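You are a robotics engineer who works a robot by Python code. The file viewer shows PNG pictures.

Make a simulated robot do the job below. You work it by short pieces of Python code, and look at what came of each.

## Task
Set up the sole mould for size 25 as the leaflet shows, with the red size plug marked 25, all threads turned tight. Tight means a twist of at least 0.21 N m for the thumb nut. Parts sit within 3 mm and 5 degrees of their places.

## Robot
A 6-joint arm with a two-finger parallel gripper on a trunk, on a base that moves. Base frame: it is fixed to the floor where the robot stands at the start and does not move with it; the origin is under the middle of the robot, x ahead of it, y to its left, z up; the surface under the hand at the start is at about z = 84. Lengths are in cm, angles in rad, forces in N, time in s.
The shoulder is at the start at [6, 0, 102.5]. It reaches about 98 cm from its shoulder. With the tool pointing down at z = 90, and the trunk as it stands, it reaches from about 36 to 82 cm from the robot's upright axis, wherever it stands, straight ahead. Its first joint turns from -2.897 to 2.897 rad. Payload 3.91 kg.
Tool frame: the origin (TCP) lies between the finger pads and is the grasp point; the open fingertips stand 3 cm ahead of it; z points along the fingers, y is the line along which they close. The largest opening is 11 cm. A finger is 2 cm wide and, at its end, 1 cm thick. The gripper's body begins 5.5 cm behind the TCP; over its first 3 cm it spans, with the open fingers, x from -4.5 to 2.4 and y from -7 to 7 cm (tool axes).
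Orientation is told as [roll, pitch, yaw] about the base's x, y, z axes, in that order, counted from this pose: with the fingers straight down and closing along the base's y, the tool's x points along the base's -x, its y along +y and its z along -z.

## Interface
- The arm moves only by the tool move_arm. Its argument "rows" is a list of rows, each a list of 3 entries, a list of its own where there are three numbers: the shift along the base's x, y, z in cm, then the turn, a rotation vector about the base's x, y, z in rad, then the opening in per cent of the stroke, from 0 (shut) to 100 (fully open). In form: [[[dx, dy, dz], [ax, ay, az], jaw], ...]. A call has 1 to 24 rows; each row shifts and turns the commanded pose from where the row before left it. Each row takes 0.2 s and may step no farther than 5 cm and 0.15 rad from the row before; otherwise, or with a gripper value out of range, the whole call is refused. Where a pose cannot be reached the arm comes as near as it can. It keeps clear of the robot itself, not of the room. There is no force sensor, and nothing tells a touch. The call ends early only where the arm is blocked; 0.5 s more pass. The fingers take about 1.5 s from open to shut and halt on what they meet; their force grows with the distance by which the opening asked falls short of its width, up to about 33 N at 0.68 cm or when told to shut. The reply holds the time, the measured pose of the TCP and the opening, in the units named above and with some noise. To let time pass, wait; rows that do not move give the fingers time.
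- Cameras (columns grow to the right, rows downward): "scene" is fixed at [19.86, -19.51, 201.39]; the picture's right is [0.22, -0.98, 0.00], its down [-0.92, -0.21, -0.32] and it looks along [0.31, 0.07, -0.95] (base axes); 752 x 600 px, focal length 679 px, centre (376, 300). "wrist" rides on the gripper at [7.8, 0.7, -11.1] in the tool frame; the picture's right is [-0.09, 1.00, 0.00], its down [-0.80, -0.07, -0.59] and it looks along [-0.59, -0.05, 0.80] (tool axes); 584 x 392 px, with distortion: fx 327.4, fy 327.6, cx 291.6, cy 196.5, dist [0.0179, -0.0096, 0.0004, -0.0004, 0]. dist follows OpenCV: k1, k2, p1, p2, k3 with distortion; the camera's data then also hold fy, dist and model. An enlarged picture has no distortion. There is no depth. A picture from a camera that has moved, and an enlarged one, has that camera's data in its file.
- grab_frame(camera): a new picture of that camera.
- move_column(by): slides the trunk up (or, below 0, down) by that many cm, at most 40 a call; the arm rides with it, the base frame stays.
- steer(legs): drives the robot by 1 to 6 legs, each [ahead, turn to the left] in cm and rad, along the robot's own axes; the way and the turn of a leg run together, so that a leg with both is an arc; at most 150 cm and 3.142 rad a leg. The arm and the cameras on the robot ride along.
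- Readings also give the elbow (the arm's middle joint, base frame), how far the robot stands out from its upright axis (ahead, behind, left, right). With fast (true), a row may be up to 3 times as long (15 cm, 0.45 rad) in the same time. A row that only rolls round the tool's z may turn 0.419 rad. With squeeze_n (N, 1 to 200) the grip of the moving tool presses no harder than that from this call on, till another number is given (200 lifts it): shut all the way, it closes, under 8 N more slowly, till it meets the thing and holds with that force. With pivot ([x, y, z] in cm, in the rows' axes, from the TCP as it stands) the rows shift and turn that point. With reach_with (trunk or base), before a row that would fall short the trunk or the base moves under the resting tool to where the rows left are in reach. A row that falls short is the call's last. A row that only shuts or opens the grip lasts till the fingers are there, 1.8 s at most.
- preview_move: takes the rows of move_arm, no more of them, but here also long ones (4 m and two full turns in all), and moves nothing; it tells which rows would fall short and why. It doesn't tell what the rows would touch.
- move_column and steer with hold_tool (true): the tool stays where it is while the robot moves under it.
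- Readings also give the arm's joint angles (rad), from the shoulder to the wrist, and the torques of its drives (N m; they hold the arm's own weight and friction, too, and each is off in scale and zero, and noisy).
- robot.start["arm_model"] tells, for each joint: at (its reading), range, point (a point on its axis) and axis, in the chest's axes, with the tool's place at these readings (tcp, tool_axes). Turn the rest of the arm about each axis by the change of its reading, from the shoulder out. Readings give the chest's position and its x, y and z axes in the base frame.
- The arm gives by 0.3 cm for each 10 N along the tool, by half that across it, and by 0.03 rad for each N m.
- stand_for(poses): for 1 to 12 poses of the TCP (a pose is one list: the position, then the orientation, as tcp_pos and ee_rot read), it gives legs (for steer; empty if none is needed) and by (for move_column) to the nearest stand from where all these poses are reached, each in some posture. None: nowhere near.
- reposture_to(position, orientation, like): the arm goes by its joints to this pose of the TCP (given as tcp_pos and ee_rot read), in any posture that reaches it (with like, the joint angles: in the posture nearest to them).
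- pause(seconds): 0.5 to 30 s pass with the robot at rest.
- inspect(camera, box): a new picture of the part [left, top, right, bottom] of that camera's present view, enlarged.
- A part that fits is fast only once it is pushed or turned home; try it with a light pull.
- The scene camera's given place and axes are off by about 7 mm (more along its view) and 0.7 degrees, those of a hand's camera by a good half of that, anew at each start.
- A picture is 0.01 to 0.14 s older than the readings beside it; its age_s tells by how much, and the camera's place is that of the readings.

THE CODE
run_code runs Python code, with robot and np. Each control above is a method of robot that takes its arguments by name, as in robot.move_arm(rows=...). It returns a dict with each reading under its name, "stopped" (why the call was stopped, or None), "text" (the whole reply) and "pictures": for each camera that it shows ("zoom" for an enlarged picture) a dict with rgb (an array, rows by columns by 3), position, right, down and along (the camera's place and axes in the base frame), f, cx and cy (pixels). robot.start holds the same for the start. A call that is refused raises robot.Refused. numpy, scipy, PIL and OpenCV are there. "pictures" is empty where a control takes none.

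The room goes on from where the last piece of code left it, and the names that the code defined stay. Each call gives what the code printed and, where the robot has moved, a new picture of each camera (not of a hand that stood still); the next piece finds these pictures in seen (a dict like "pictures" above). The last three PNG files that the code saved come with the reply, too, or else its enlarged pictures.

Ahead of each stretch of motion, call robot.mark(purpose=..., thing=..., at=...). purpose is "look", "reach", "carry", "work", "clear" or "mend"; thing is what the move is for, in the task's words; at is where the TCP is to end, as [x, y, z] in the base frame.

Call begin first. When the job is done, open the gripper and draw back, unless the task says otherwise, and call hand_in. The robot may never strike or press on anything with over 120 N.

Request:
begin()

```text
The code runs in /workdir/runs/start0.
time: 0.0
tcp_pos: [39.51, -16.75, 118.55]
ee_rot: [-0.001, -0.001, -0.002]
opening: 10.99
joint angles: [0.464, -0.082, 0.0, 1.854, -0.002, 1.37, -0.464]
joint torques: [0.12, -8.83, -0.89, -9.14, -0.01, 0.12, 0.09]
elbow: [6.35, -0.11, 142.67]
trunk travel left (down, up): [-45.0, 16.0]
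robot x, y, heading: [0.01, 0.11, -0.0]
stands out: [44.7, 26.0, 26.3, 26.3]
chest position: [-0.07, -0.02, 102.39]
chest axes: [[1.0, 0.0, 0.0], [0.0, 1.0, 0.0], [0.0, 0.0, 1.0]]
at 0 s; pictures: scene, wrist
```

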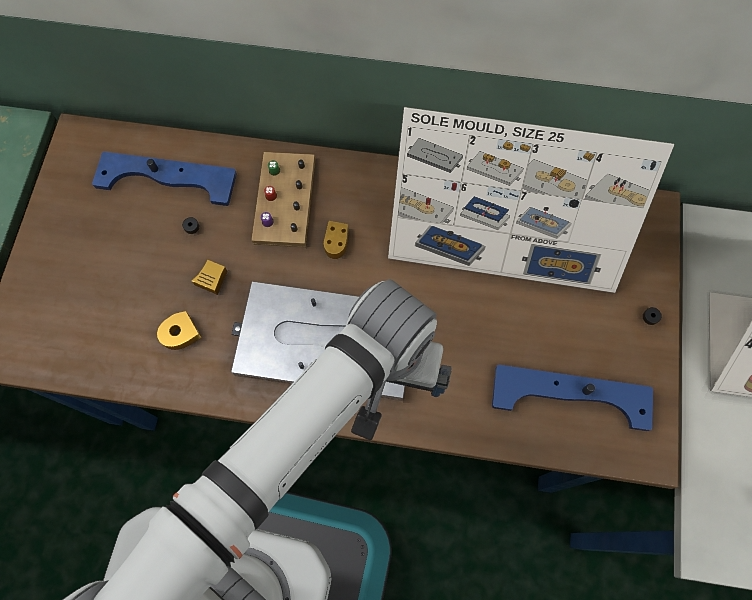

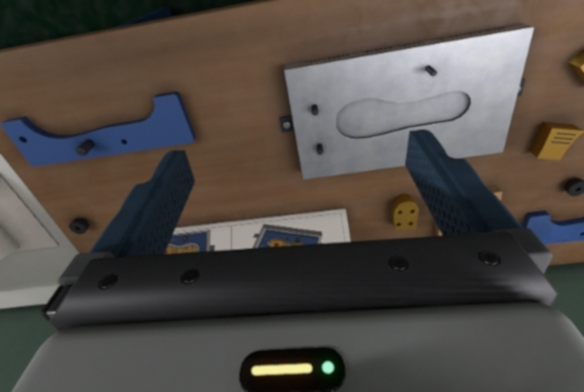

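```python
from PIL import Image
import json
print(robot.start.keys())
print(robot.start["arm_model"])
def zoom(cam, box, name=None):
    r = robot.inspect(camera=cam, box=box)
    p = r["pictures"]["zoom"]
    if name: Image.fromarray(p["rgb"]).save(name)
    return p
p=zoom("scene",[380,95,685,300],"a.png")
print({k:v for k,v in p.items() if k!="rgb"}, p["rgb"].shape)
p=zoom("scene",[395,125,535,235],"b.png")
p=zoom("scene",[515,135,670,245],"c.png")
```

```text
dict_keys(['stopped', 'text', 'time', 'tcp_pos', 'ee_rot', 'opening', 'joint angles', 'joint torques', 'elbow', 'trunk travel left (down, up)', 'robot x, y, heading', 'stands out', 'chest position', 'chest axes', 'pictures', 'arm_model'])
{'at': [0.46496, -0.08255, 0.0, 1.85337, -0.00122, 1.36939, -0.46356], 'range': [[-2.86234, 2.86234], [-1.46608, 2.05949], [0.0, 0.0], [0.03491, 2.56563], [-2.86234, 2.86234], [-2.00713, 2.00713], [-3.00197, 3.00197]], 'point': [[6.0, 0.0, -15.98], [6.0, 0.0, 0.02], [5.11, 0.44, 11.97], [6.41, -0.21, 40.19], [17.46, -5.75, 41.54], [39.5, -16.81, 36.55], [39.5, -16.82, 29.55]], 'axis': [[0.0, 0.0, -1.0], [0.4484, 0.8938, 0.0], [0.0, 0.0, 0.0], [0.4484, 0.8938, 0.0], [0.876, -0.4394, -0.1987], [0.4482, 0.8939, -0.0011], [0.0007, -0.0016, -1.0]], 'slides': [False, False, False, False, False, False, False], 'tcp': [39.51, -16.84, 16.05], 'tool_axes': [[-1.0, 0.0012, -0.0007], [0.0012, 1.0, -0.0016], [0.0007, -0.0016, -1.0]]}
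{'position': array([ 19.86, -19.51, 201.39]), 'right': array([ 0.2216, -0.9751,  0.    ]), 'down': array([-0.9239, -0.21  , -0.32  ]), 'along': array([ 0.312 ,  0.0709, -0.9474]), 'f': 1673.6, 'cx': -9.9, 'cy': 552.7, 'age_s': 0.046} (600, 752, 3)
at 0 s; pictures: a.png, b.png, c.png
```

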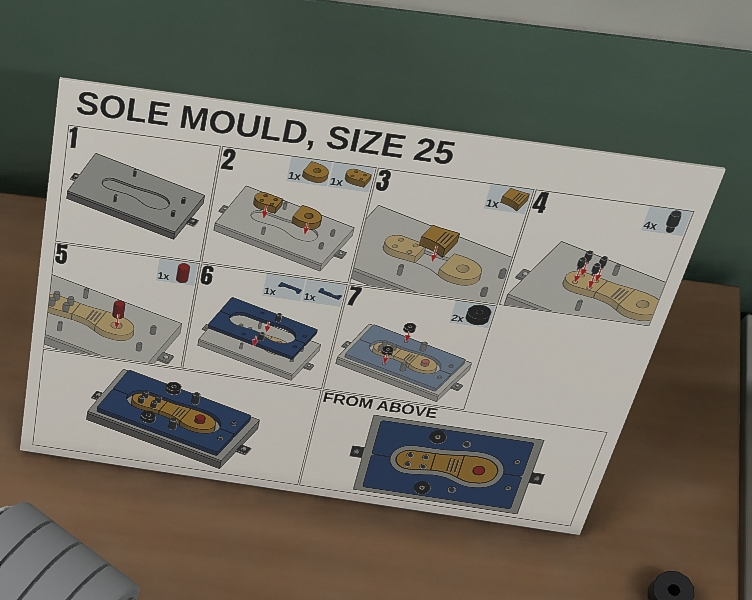

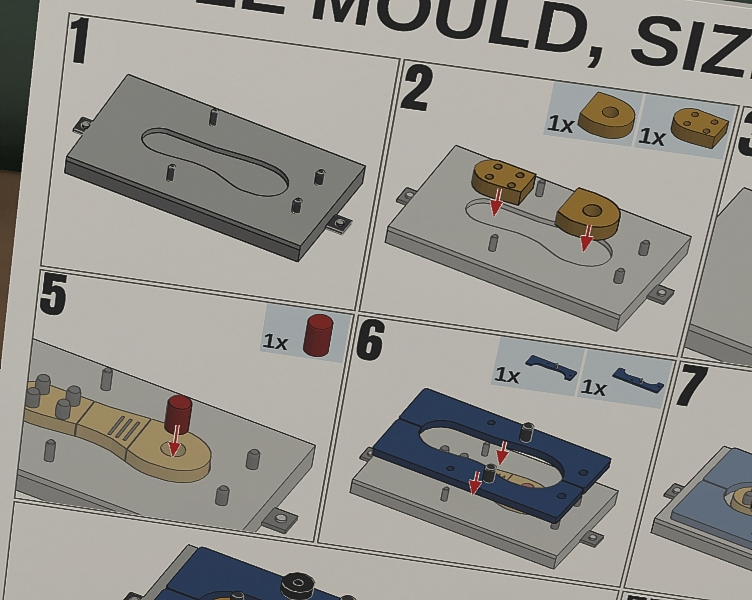

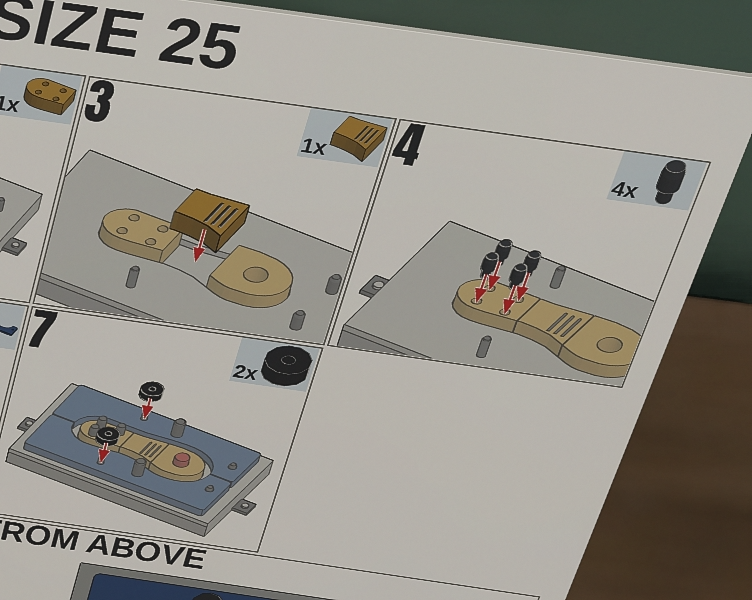

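```python
p=zoom("scene",[505,225,625,295],"a.png")
p=zoom("scene",[400,210,510,280],"b.png")
p=zoom("scene",[235,140,365,265],"c.png")
```

```text
at 0 s; pictures: a.png, b.png, c.png
```

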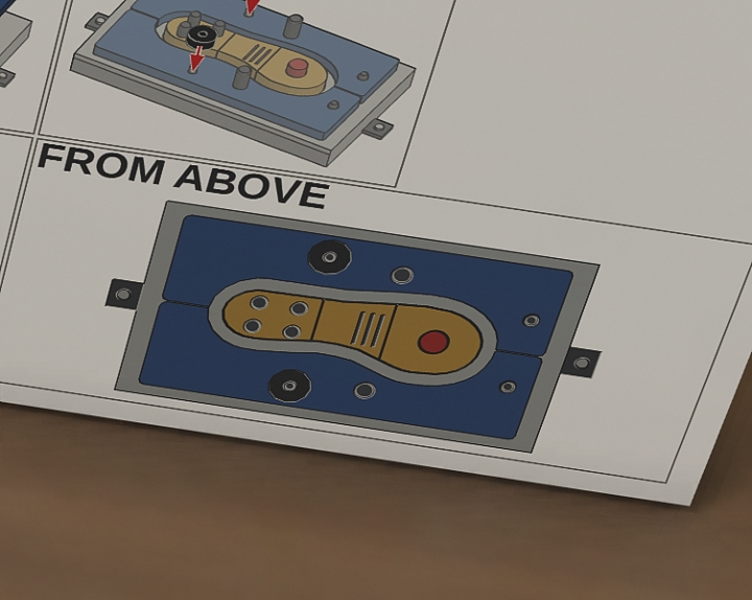

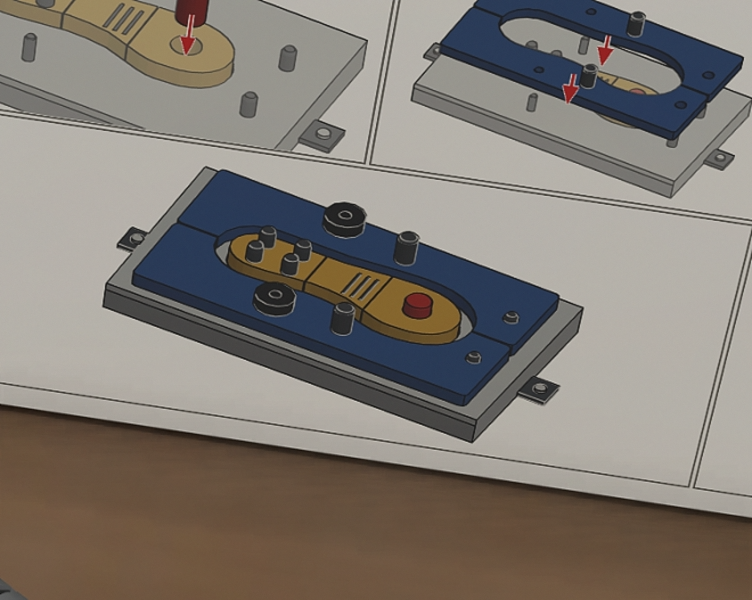

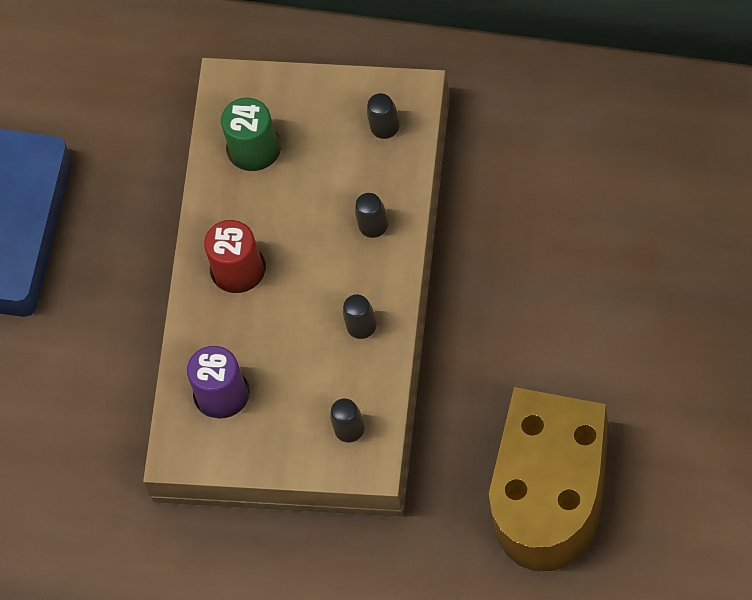

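```python
p=zoom("scene",[85,130,245,255],"a.png")
p=zoom("scene",[140,245,280,365],"b.png")
p=zoom("scene",[480,295,680,445],"c.png")
```

```text
at 0 s; pictures: a.png, b.png, c.png
```

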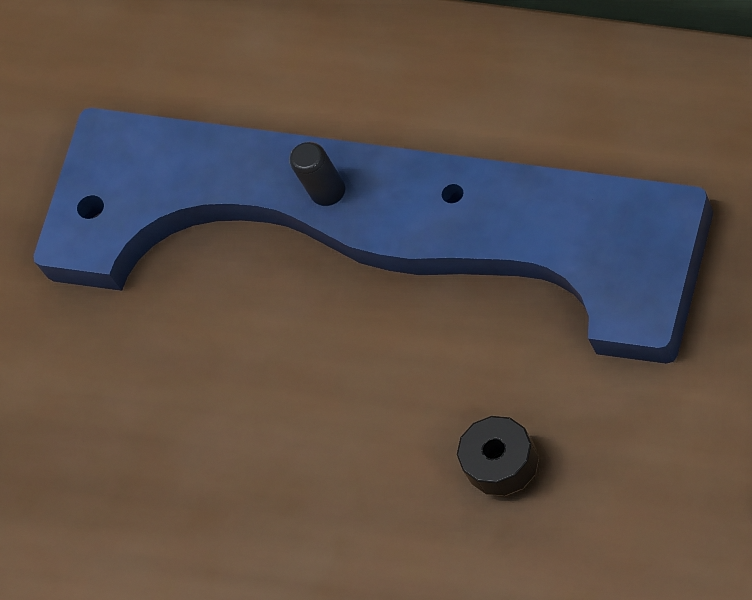

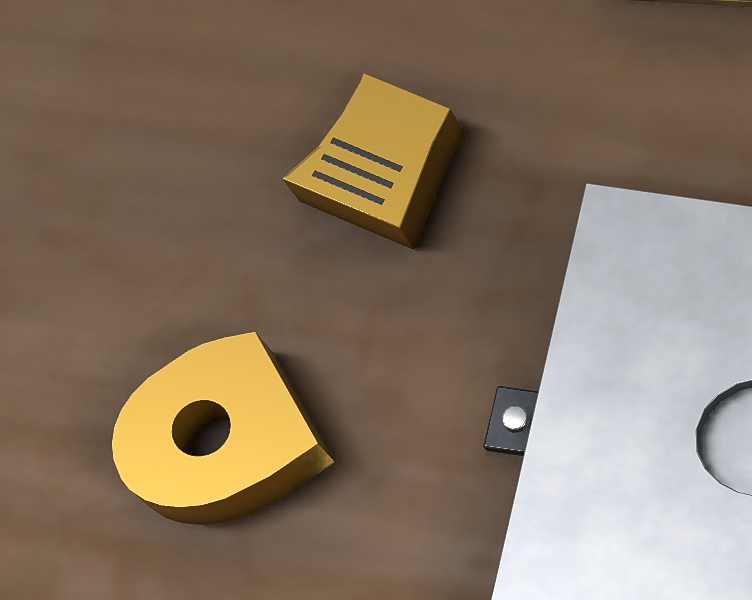

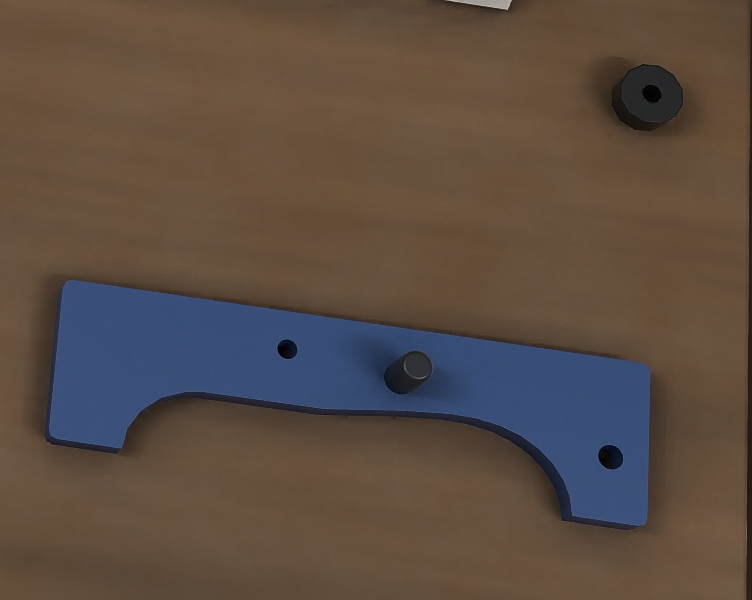

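```python
p=zoom("scene",[220,265,420,415],"a.png")
p=zoom("wrist",[270,15,545,195],"b.png")
p=zoom("scene",[660,270,752,410],"c.png")
for c in ("scene","wrist"):
    print({k:v for k,v in robot.start["pictures"][c].items() if k!="rgb"})
```

```text
{'position': array([ 19.86, -19.51, 201.39]), 'right': array([ 0.2216, -0.9751,  0.    ]), 'down': array([-0.9239, -0.21  , -0.32  ]), 'along': array([ 0.312 ,  0.0709, -0.9474]), 'f': 678.8, 'cx': 376.0, 'cy': 300.0, 'age_s': 0.046}
{'position': array([ 31.59, -16.06, 129.65]), 'right': array([8.88e-02, 9.96e-01, 6.00e-04]), 'down': array([ 0.8006, -0.0717,  0.5948]), 'along': array([ 0.5925, -0.0522, -0.8039]), 'f': 327.4, 'cx': 291.6, 'cy': 196.5, 'fy': 327.6, 'dist': array([ 0.0179, -0.0096,  0.0004, -0.0004,  0.    ]), 'model': 'radial', 'age_s': 0.025}
at 0 s; pictures: a.png, b.png, c.png
```

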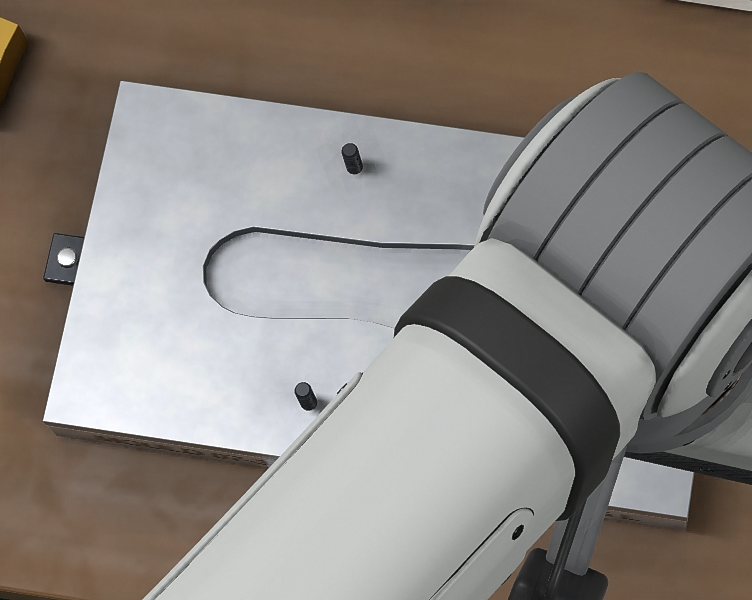

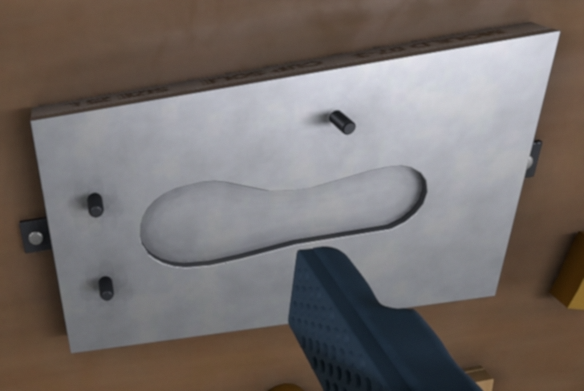

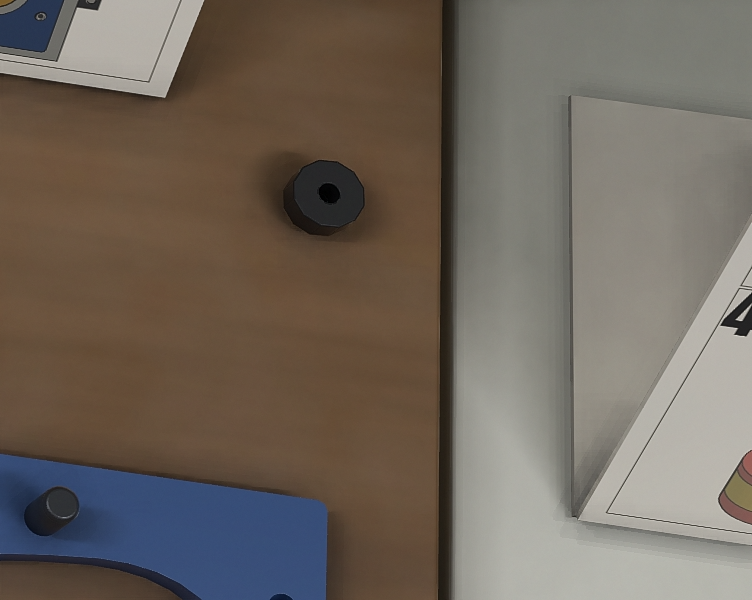

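```python
import cv2
from scipy.spatial.transform import Rotation as Rot
np.set_printoptions(precision=3, suppress=True, linewidth=160)
def ray(p,u,v):
    if 'dist' in p and p.get('dist') is not None:
        K=np.array([[p['f'],0,p['cx']],[0,p.get('fy',p['f']),p['cy']],[0,0,1.]])
        x,y=cv2.undistortPoints(np.array([[[u,v]]],float),K,np.array(p['dist'],float))[0,0]
    else:
        x=(u-p['cx'])/p['f']; y=(v-p['cy'])/p['f']
    d=x*np.array(p['right'])+y*np.array(p['down'])+np.array(p['along'])
    return np.array(p['position'],float), d/np.linalg.norm(d)
def bp(p,u,v,z):
    o,d=ray(p,u,v); return o+d*(z-o[2])/d[2]
S=robot.start["pictures"]["scene"]; W0=robot.start["pictures"]["wrist"]
pts={'toe(1hole)':(175,330,86),'mid':(209,274,86),'heel4':(336,236,86),'red':(270,191,88),'pin1':(301,162,87),'pin4':(293,226,87),
'blueL knob':(151,162,88),'nutL':(190,224,86),'blueR knob':(590,388,88),'nutR':(653,315,86),
'plate FL':(252,282,86),'plate NL':(232,372,86),'plate NR':(404,397,86),'stud far':(314,304,86),'stud near':(302,367,86),
'leaf BL':(389,258,84),'leaf BR':(615,292,84),'tabNL':(0,383,84),'tabNR':(679,486,84),'tabFR':(682,193,84),'tabFL':(62,114,84)}
for k,(u,v,z) in pts.items(): print(k,bp(S,u,v,z))
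print('wrist')
for k,(u,v,z) in {'NL':(533,28,86),'NR':(285,69,86),'FR':(304,179,86),'FL':(504,153,86),'stud near':(428,69,86),'pinN':(314,108,86),'pinF':(319,146,86)}.items(): print(k,bp(W0,u,v,z))
def tri(rs):
    A=np.zeros((3,3));b=np.zeros(3)
    for o,d in rs:
        M=np.eye(3)-np.outer(d,d);A+=M;b+=M@o
    x=np.linalg.solve(A,b)
    return x,[np.linalg.norm(np.cross(x-o,d)) for o,d in rs]
print(tri([ray(S,232,372),ray(W0,533,28)]))
print(tri([ray(S,252,282),ray(W0,504,153)]))
print(tri([ray(S,404,397),ray(W0,285,69)]))
p=zoom("scene",[225,362,325,400],"a.png")
p=zoom("scene",[565,160,665,230],"b.png")
p=zoom("scene",[515,235,615,290],"c.png")
```

```text
toe(1hole) [44.527 22.535 86.   ]
mid [55.998 19.833 86.   ]
heel4 [68.426 -0.871 86.   ]
red [73.739 12.999 88.   ]
pin1 [81.485  9.184 87.   ]
pin4 [68.201  7.194 87.   ]
blueL knob [74.654 36.624 88.   ]
nutL [64.762 26.263 86.   ]
blueR knob [ 49.912 -49.751  88.   ]
nutR [ 66.043 -59.605  86.   ]
plate FL [56.24  11.779 86.   ]
plate NL [39.496 10.531 86.   ]
plate NR [ 41.833 -19.432  86.   ]
stud far [54.663 -0.216 86.   ]
stud near [43.039 -1.067 86.   ]
leaf BL [ 67.116 -11.256  84.   ]
leaf BR [ 69.735 -53.093  84.   ]
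tabNL [28.937 50.142 84.   ]
tabNR [ 37.751 -67.359  84.   ]
tabFR [ 92.827 -63.428  84.   ]
tabFL [83.033 59.619 84.   ]
wrist
NL [41.382 12.079 86.   ]
NR [ 43.389 -17.93   86.   ]
FR [ 60.481 -16.616  86.   ]
FL [58.504 13.637 86.   ]
stud near [45.051  0.356 86.   ]
pinN [ 48.902 -14.464  86.   ]
pinF [ 54.818 -14.004  86.   ]
(array([39.575,  9.308, 90.367]), [np.float64(0.8188906314655465), np.float64(0.8188906314655393)])
(array([54.805, 10.085, 91.499]), [np.float64(0.35929437817525095), np.float64(0.3592943781752564)])
(array([ 41.067, -18.538,  92.688]), [np.float64(1.0277229422714402), np.float64(1.0277229422714407)])
at 0 s; pictures: a.png, b.png, c.png
```

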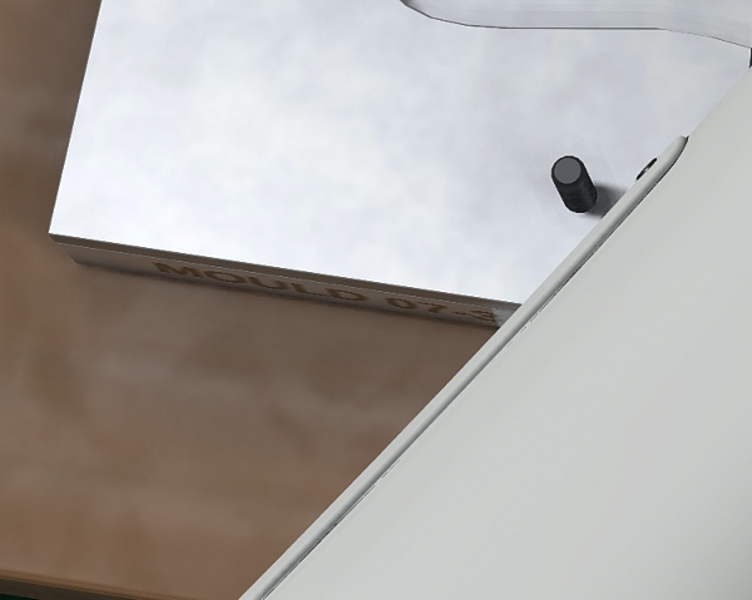

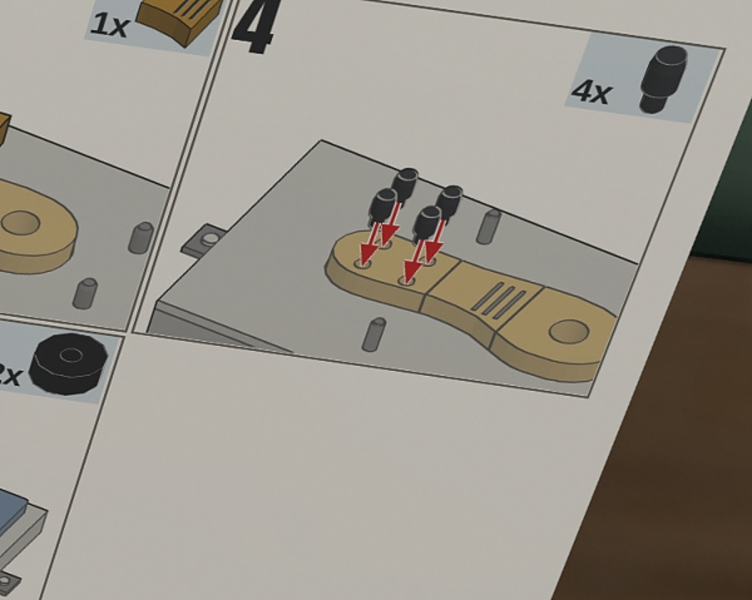

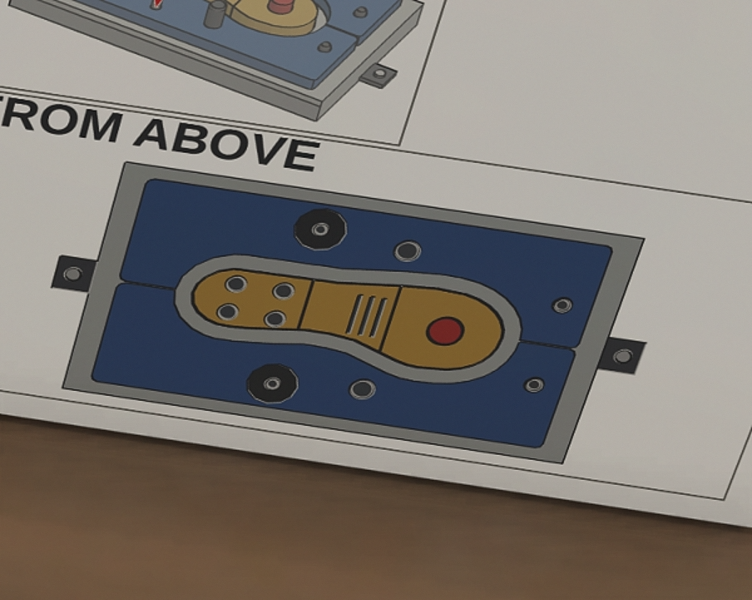

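```python
rs=[robot.grab_frame(camera="wrist") for i in range(12)]
print(rs[0].keys()); print(rs[0]['text'])
P=np.array([r['pictures']['wrist']['position'] for r in rs]); print(P, P.std(0))
A=np.array([r['pictures']['wrist']['along'] for r in rs]); print(A.mean(0), A.std(0))
r=robot.preview_move(rows=[[[30,17,-20],[0,0,0],80]]); print(r)
poses=[[83.5,10.7,90,0,0,0],[76.6,38,90,0,0,0],[68,-58,88,0,0,0],[45,0.4,90,0,0,0],[46.5,24,88,0,0,0]]
print(robot.stand_for(poses=poses))
for q in poses: print(q, robot.stand_for(poses=[q])['text'])
```

```text
dict_keys(['stopped', 'text', 'taken', 'pictures'])
taken
[[ 31.59 -16.06 129.65]
 [ 31.59 -16.06 129.65]
 [ 31.59 -16.06 129.65]
 [ 31.59 -16.06 129.65]
 [ 31.59 -16.06 129.65]
 [ 31.59 -16.06 129.65]
 [ 31.59 -16.06 129.65]
 [ 31.59 -16.06 129.65]
 [ 31.59 -16.06 129.65]
 [ 31.59 -16.06 129.65]
 [ 31.59 -16.06 129.65]
 [ 31.59 -16.06 129.65]] [0. 0. 0.]
[ 0.593 -0.052 -0.804] [0. 0. 0.]
{'stopped': None, 'text': 'every row is in reach', 'every row is in reach': '', 'pictures': {}}
{'stopped': None, 'text': 'legs: [[0.0, -0.38], [40.39, 0.0], [0.0, 0.642]]\nby: -20.0', 'legs': [[0.0, -0.38], [40.39, 0.0], [0.0, 0.642]], 'by': -20.0, 'pictures': {}}
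[83.5, 10.7, 90, 0, 0, 0] legs: [[0.0, 0.464], [16.77, 0.0], [0.0, -0.464]]
by: 10.0
[76.6, 38, 90, 0, 0, 0] legs: [[0.0, 0.785], [21.21, 0.0], [0.0, -0.785]]
by: 10.0
[68, -58, 88, 0, 0, 0] legs: [[0.0, -0.983], [27.04, 0.0], [0.0, 0.983]]
by: 0.0
[45, 0.4, 90, 0, 0, 0] legs: []
by: 0.0
[46.5, 24, 88, 0, 0, 0] legs: []
by: 0.0
at 0 s; pictures: scene, wrist
```

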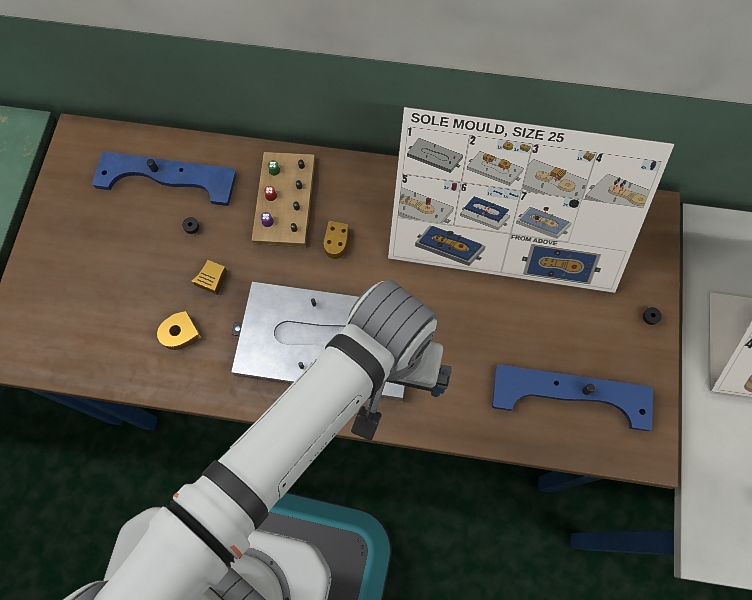

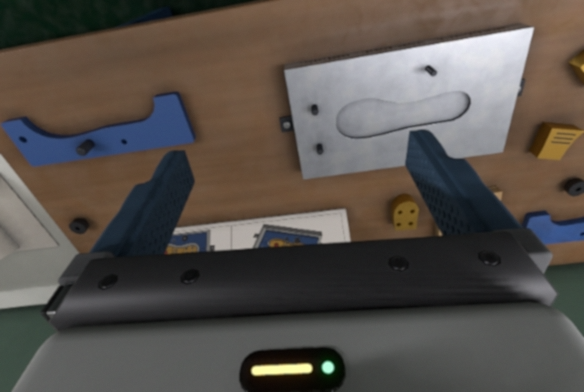

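```python
cur=np.array(robot.start['tcp_pos'])
def prev(p,yaw=0,pitch=0):
    r=robot.preview_move(rows=[[list(map(float,np.array(p)-cur)),[0,pitch,yaw],80]]); return r['text']
for nm,p in {'pin1':(83.5,10.7,89.5),'pin1up':(83.5,10.7,96),'blueL':(76.6,38,89.5),'nutR':(68,-58,87.5),'nutRup':(68,-58,95),'near':(45,0,89),'near38':(38,0,89),'near35':(35,0,89),'near33':(33,0,89),'x80':(80,0,89),'x82':(82,0,89),'x84':(84,0,89),'x81hi':(81,0,97)}.items():
    print(nm,prev(p))
```

```text
pin1 would fall short: row 1 (row 1: the arm is stretched; short by 1.6 cm and 0.0 rad; no clear posture reaches the last pose from here; it does with the base 10.0 cm ahead and 0.0 to the left; it does with the tool turned by [0.367, -0.367, 0.0] rad about the base axes; with reach_with the robot looks for a place from which the rows are in reach)
pin1up would fall short: row 1 (row 1: the arm is stretched; short by 2.8 cm and 0.0 rad; no clear posture reaches the last pose from here; it does with the base 10.0 cm ahead and 0.0 to the left; it does with the tool turned by [0.367, -0.367, 0.0] rad about the base axes; with reach_with the robot looks for a place from which the rows are in reach)
blueL would fall short: row 1 (row 1: the arm is stretched; short by 4.3 cm and 0.0 rad; no clear posture reaches the last pose from here; it does with the base 10.0 cm ahead and 0.0 to the left; it does with the tool turned by [0.367, -0.367, 0.0] rad about the base axes; with reach_with the robot looks for a place from which the rows are in reach)
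nutR would fall short: row 1 (row 1: the arm is stretched; short by 10.0 cm and 0.0 rad; no clear posture reaches the last pose from here; it does with the base 20.0 cm ahead and 0.0 to the left; with reach_with the robot looks for a place from which the rows are in reach)
nutRup would fall short: row 1 (row 1: the arm is stretched; short by 10.9 cm and 0.0 rad; no clear posture reaches the last pose from here; it does with the base 20.0 cm ahead and 0.0 to the left and the trunk moved by 15.0; with reach_with the robot looks for a place from which the rows are in reach)
near every row is in reach
near38 every row is in reach
near35 every row is in reach
near33 would fall short: row 1 (row 1: joint 3 at its end (1 is at the shoulder); short by 3.2 cm and 0.0 rad; the last pose is in reach with the trunk moved by -5.0 cm; with reach_with the robot looks for a place from which the rows are in reach)
x80 every row is in reach
x82 every row is in reach
x84 would fall short: row 1 (row 1: the arm is stretched; short by 1.2 cm and 0.0 rad; no clear posture reaches the last pose from here; it does with the base 10.0 cm ahead and 0.0 to the left; it does with the tool turned by [0.367, -0.367, 0.0] rad about the base axes; with reach_with the robot looks for a place from which the rows are in reach)
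x81hi every row is in reach
at 0 s; pictures: scene, wrist
```

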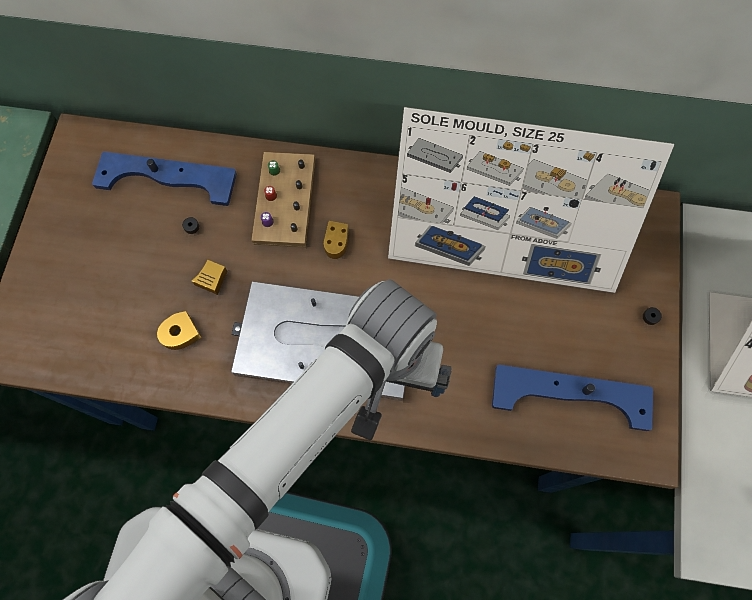

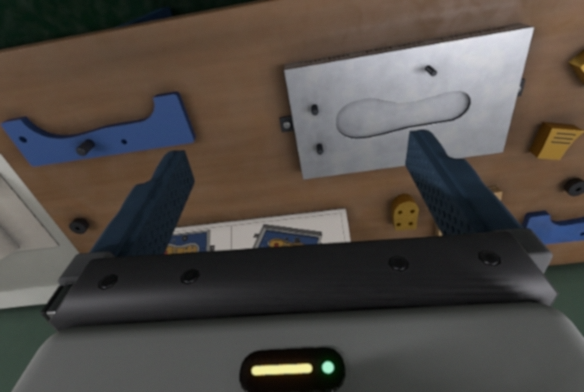

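```python
p=zoom("scene",[30,380,450,600],"a.png")
def proj(p,X):
    X=np.atleast_2d(np.array(X,float)); d=X-np.array(p['position'])
    x=d@np.array(p['right']);y=d@np.array(p['down']);z=d@np.array(p['along'])
    x=x/z;y=y/z
    if p.get('dist') is not None:
        k1,k2,p1,p2,k3=p['dist']; r2=x*x+y*y; s=1+k1*r2+k2*r2*r2+k3*r2**3
        x,y=x*s+2*p1*x*y+p2*(r2+2*x*x), y*s+p1*(r2+2*y*y)+2*p2*x*y
    return np.stack([p['cx']+p['f']*x,p['cy']+p.get('fy',p['f'])*y],1)
print(proj(S,[[6,0,102.5],[6,0,86.4],[26,0,30],[26,-26,30],[6.35,-0.11,142.67],[39.5,-16.8,139]]))
for z in (86,80,70): print(z,bp(S,330,560,z),bp(S,300,548,z))
for z in (20,30,40): print(z,bp(S,375,515,z),bp(S,290,495,z))
for z in (0,10,70): print(z,bp(S,156,422,z),bp(S,540,483,z),bp(S,572,541,z))
```

```text
[[210.723 601.845]
 [234.506 591.402]
 [303.629 484.681]
 [407.858 509.382]
 [ 94.27  649.718]
 [393.738 312.972]]
86 [ 13.724 -13.412  86.   ] [14.4   -8.305 86.   ]
80 [ 13.405 -13.095  80.   ] [14.116 -7.722 80.   ]
70 [ 12.873 -12.567  70.   ] [13.643 -6.751 70.   ]
20 [ 23.153 -18.503  20.   ] [23.091  3.896 20.   ]
30 [ 22.972 -18.559  30.   ] [22.913  2.606 30.   ]
40 [ 22.79  -18.614  40.   ] [22.735  1.315 40.   ]
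0 [34.716 50.469  0.   ] [ 42.55  -62.626   0.   ] [ 28.964 -73.646   0.   ]
10 [33.978 46.994 10.   ] [ 41.424 -60.485  10.   ] [ 28.512 -70.958  10.   ]
70 [29.552 26.146 70.   ] [ 34.663 -47.64   70.   ] [ 25.8   -54.829  70.   ]
at 0 s; pictures: a.png
```

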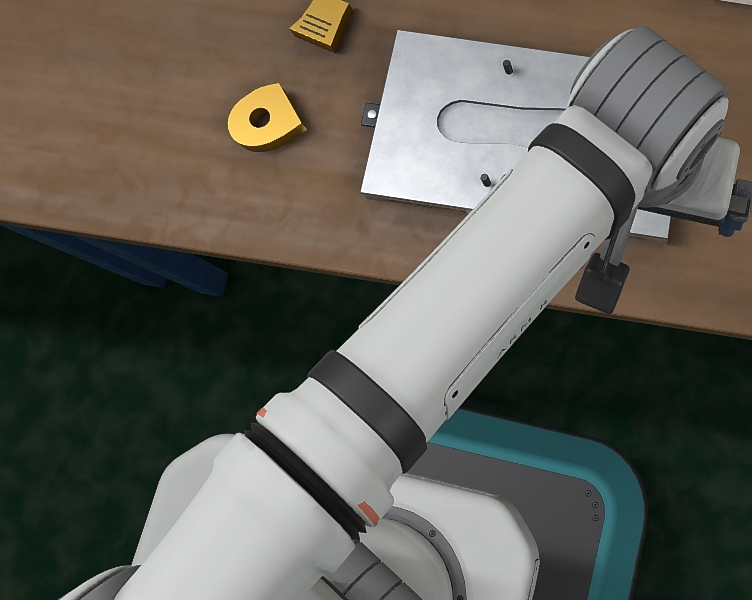

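```python
import time, pickle
def mosaic(cam, box=None, k=4):
    W,H=(752,600) if cam=='scene' else (584,392)
    if box is None: box=[0,0,W,H]
    box=[max(0,box[0]),max(0,box[1]),min(W,box[2]),min(H,box[3])]
    tw,th=W/k,H/k
    nx=max(1,int(np.ceil((box[2]-box[0]-tw)/(tw*0.93)))+1); ny=max(1,int(np.ceil((box[3]-box[1]-th)/(th*0.93)))+1)
    xs=np.linspace(box[0],max(box[0],box[2]-tw),nx); ys=np.linspace(box[1],max(box[1],box[3]-th),ny)
    xs=np.minimum(xs,W-tw); ys=np.minimum(ys,H-th)
    tiles=[robot.inspect(camera=cam,box=[float(x),float(y),float(x+tw),float(y+th)])['pictures']['zoom'] for y in ys for x in xs]
    f=float(np.median([t['f'] for t in tiles]))
    x0=min(-t['cx']/t['f'] for t in tiles)*f; x1=max((W-t['cx'])/t['f'] for t in tiles)*f
    y0=min(-t['cy']/t['f'] for t in tiles)*f; y1=max((H-t['cy'])/t['f'] for t in tiles)*f
    w,h=int(x1-x0),int(y1-y0)
    acc=np.zeros((h,w,3),np.float32); ws=np.zeros((h,w),np.float32)
    wx=np.minimum(np.arange(W)+.5,W-np.arange(W)-.5); wy=np.minimum(np.arange(H)+.5,H-np.arange(H)-.5)
    wt=np.minimum(np.minimum(wx[None,:],wy[:,None]),20).astype(np.float32)
    cx,cy=-x0-0.5,-y0-0.5   # index convention
    for t in tiles:
        s=f/t['f']; M=np.array([[s,0,cx-s*(t['cx']-0.5)],[0,s,cy-s*(t['cy']-0.5)]])
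        a=cv2.warpAffine(t['rgb'].astype(np.float32),M,(w,h),flags=cv2.INTER_LINEAR,borderMode=cv2.BORDER_REPLICATE)
        b=cv2.warpAffine(wt,M,(w,h),flags=cv2.INTER_LINEAR)
        acc+=a*b[...,None]; ws+=b
    t=tiles[0]
    return dict(rgb=np.clip(acc/np.maximum(ws,1e-6)[...,None],0,255).astype(np.uint8),f=f,cx=cx,cy=cy,position=np.array(t['position']),right=np.array(t['right']),down=np.array(t['down']),along=np.array(t['along']),cam=cam,tf=[t['f'] for t in tiles])
V={}
t0=time.time()
V['w0']=mosaic('wrist',[0,0,584,260],4); print(time.time()-t0, V['w0']['rgb'].shape, V['w0']['tf'],V['w0']['position'])
V['s0']=mosaic('scene',[80,135,680,440],6); print(time.time()-t0, V['s0']['rgb'].shape)
Image.fromarray(V['w0']['rgb']).save('a.png')
Image.fromarray(V['s0']['rgb']).resize((1800,int(1800*V['s0']['rgb'].shape[0]/V['s0']['rgb'].shape[1]))).save('b.png')
```

```text
13.29393982887268 (1039, 2328, 3) [1315.0, 1313.9, 1312.6, 1315.0, 1316.1, 1315.0, 1310.7, 1310.4, 1310.7, 1313.9, 1313.9, 1309.6, 1309.6, 1309.6, 1312.9] [ 31.59 -16.06 129.65]
47.53096628189087 (1830, 3600, 3)
at 0 s; pictures: b.png
```

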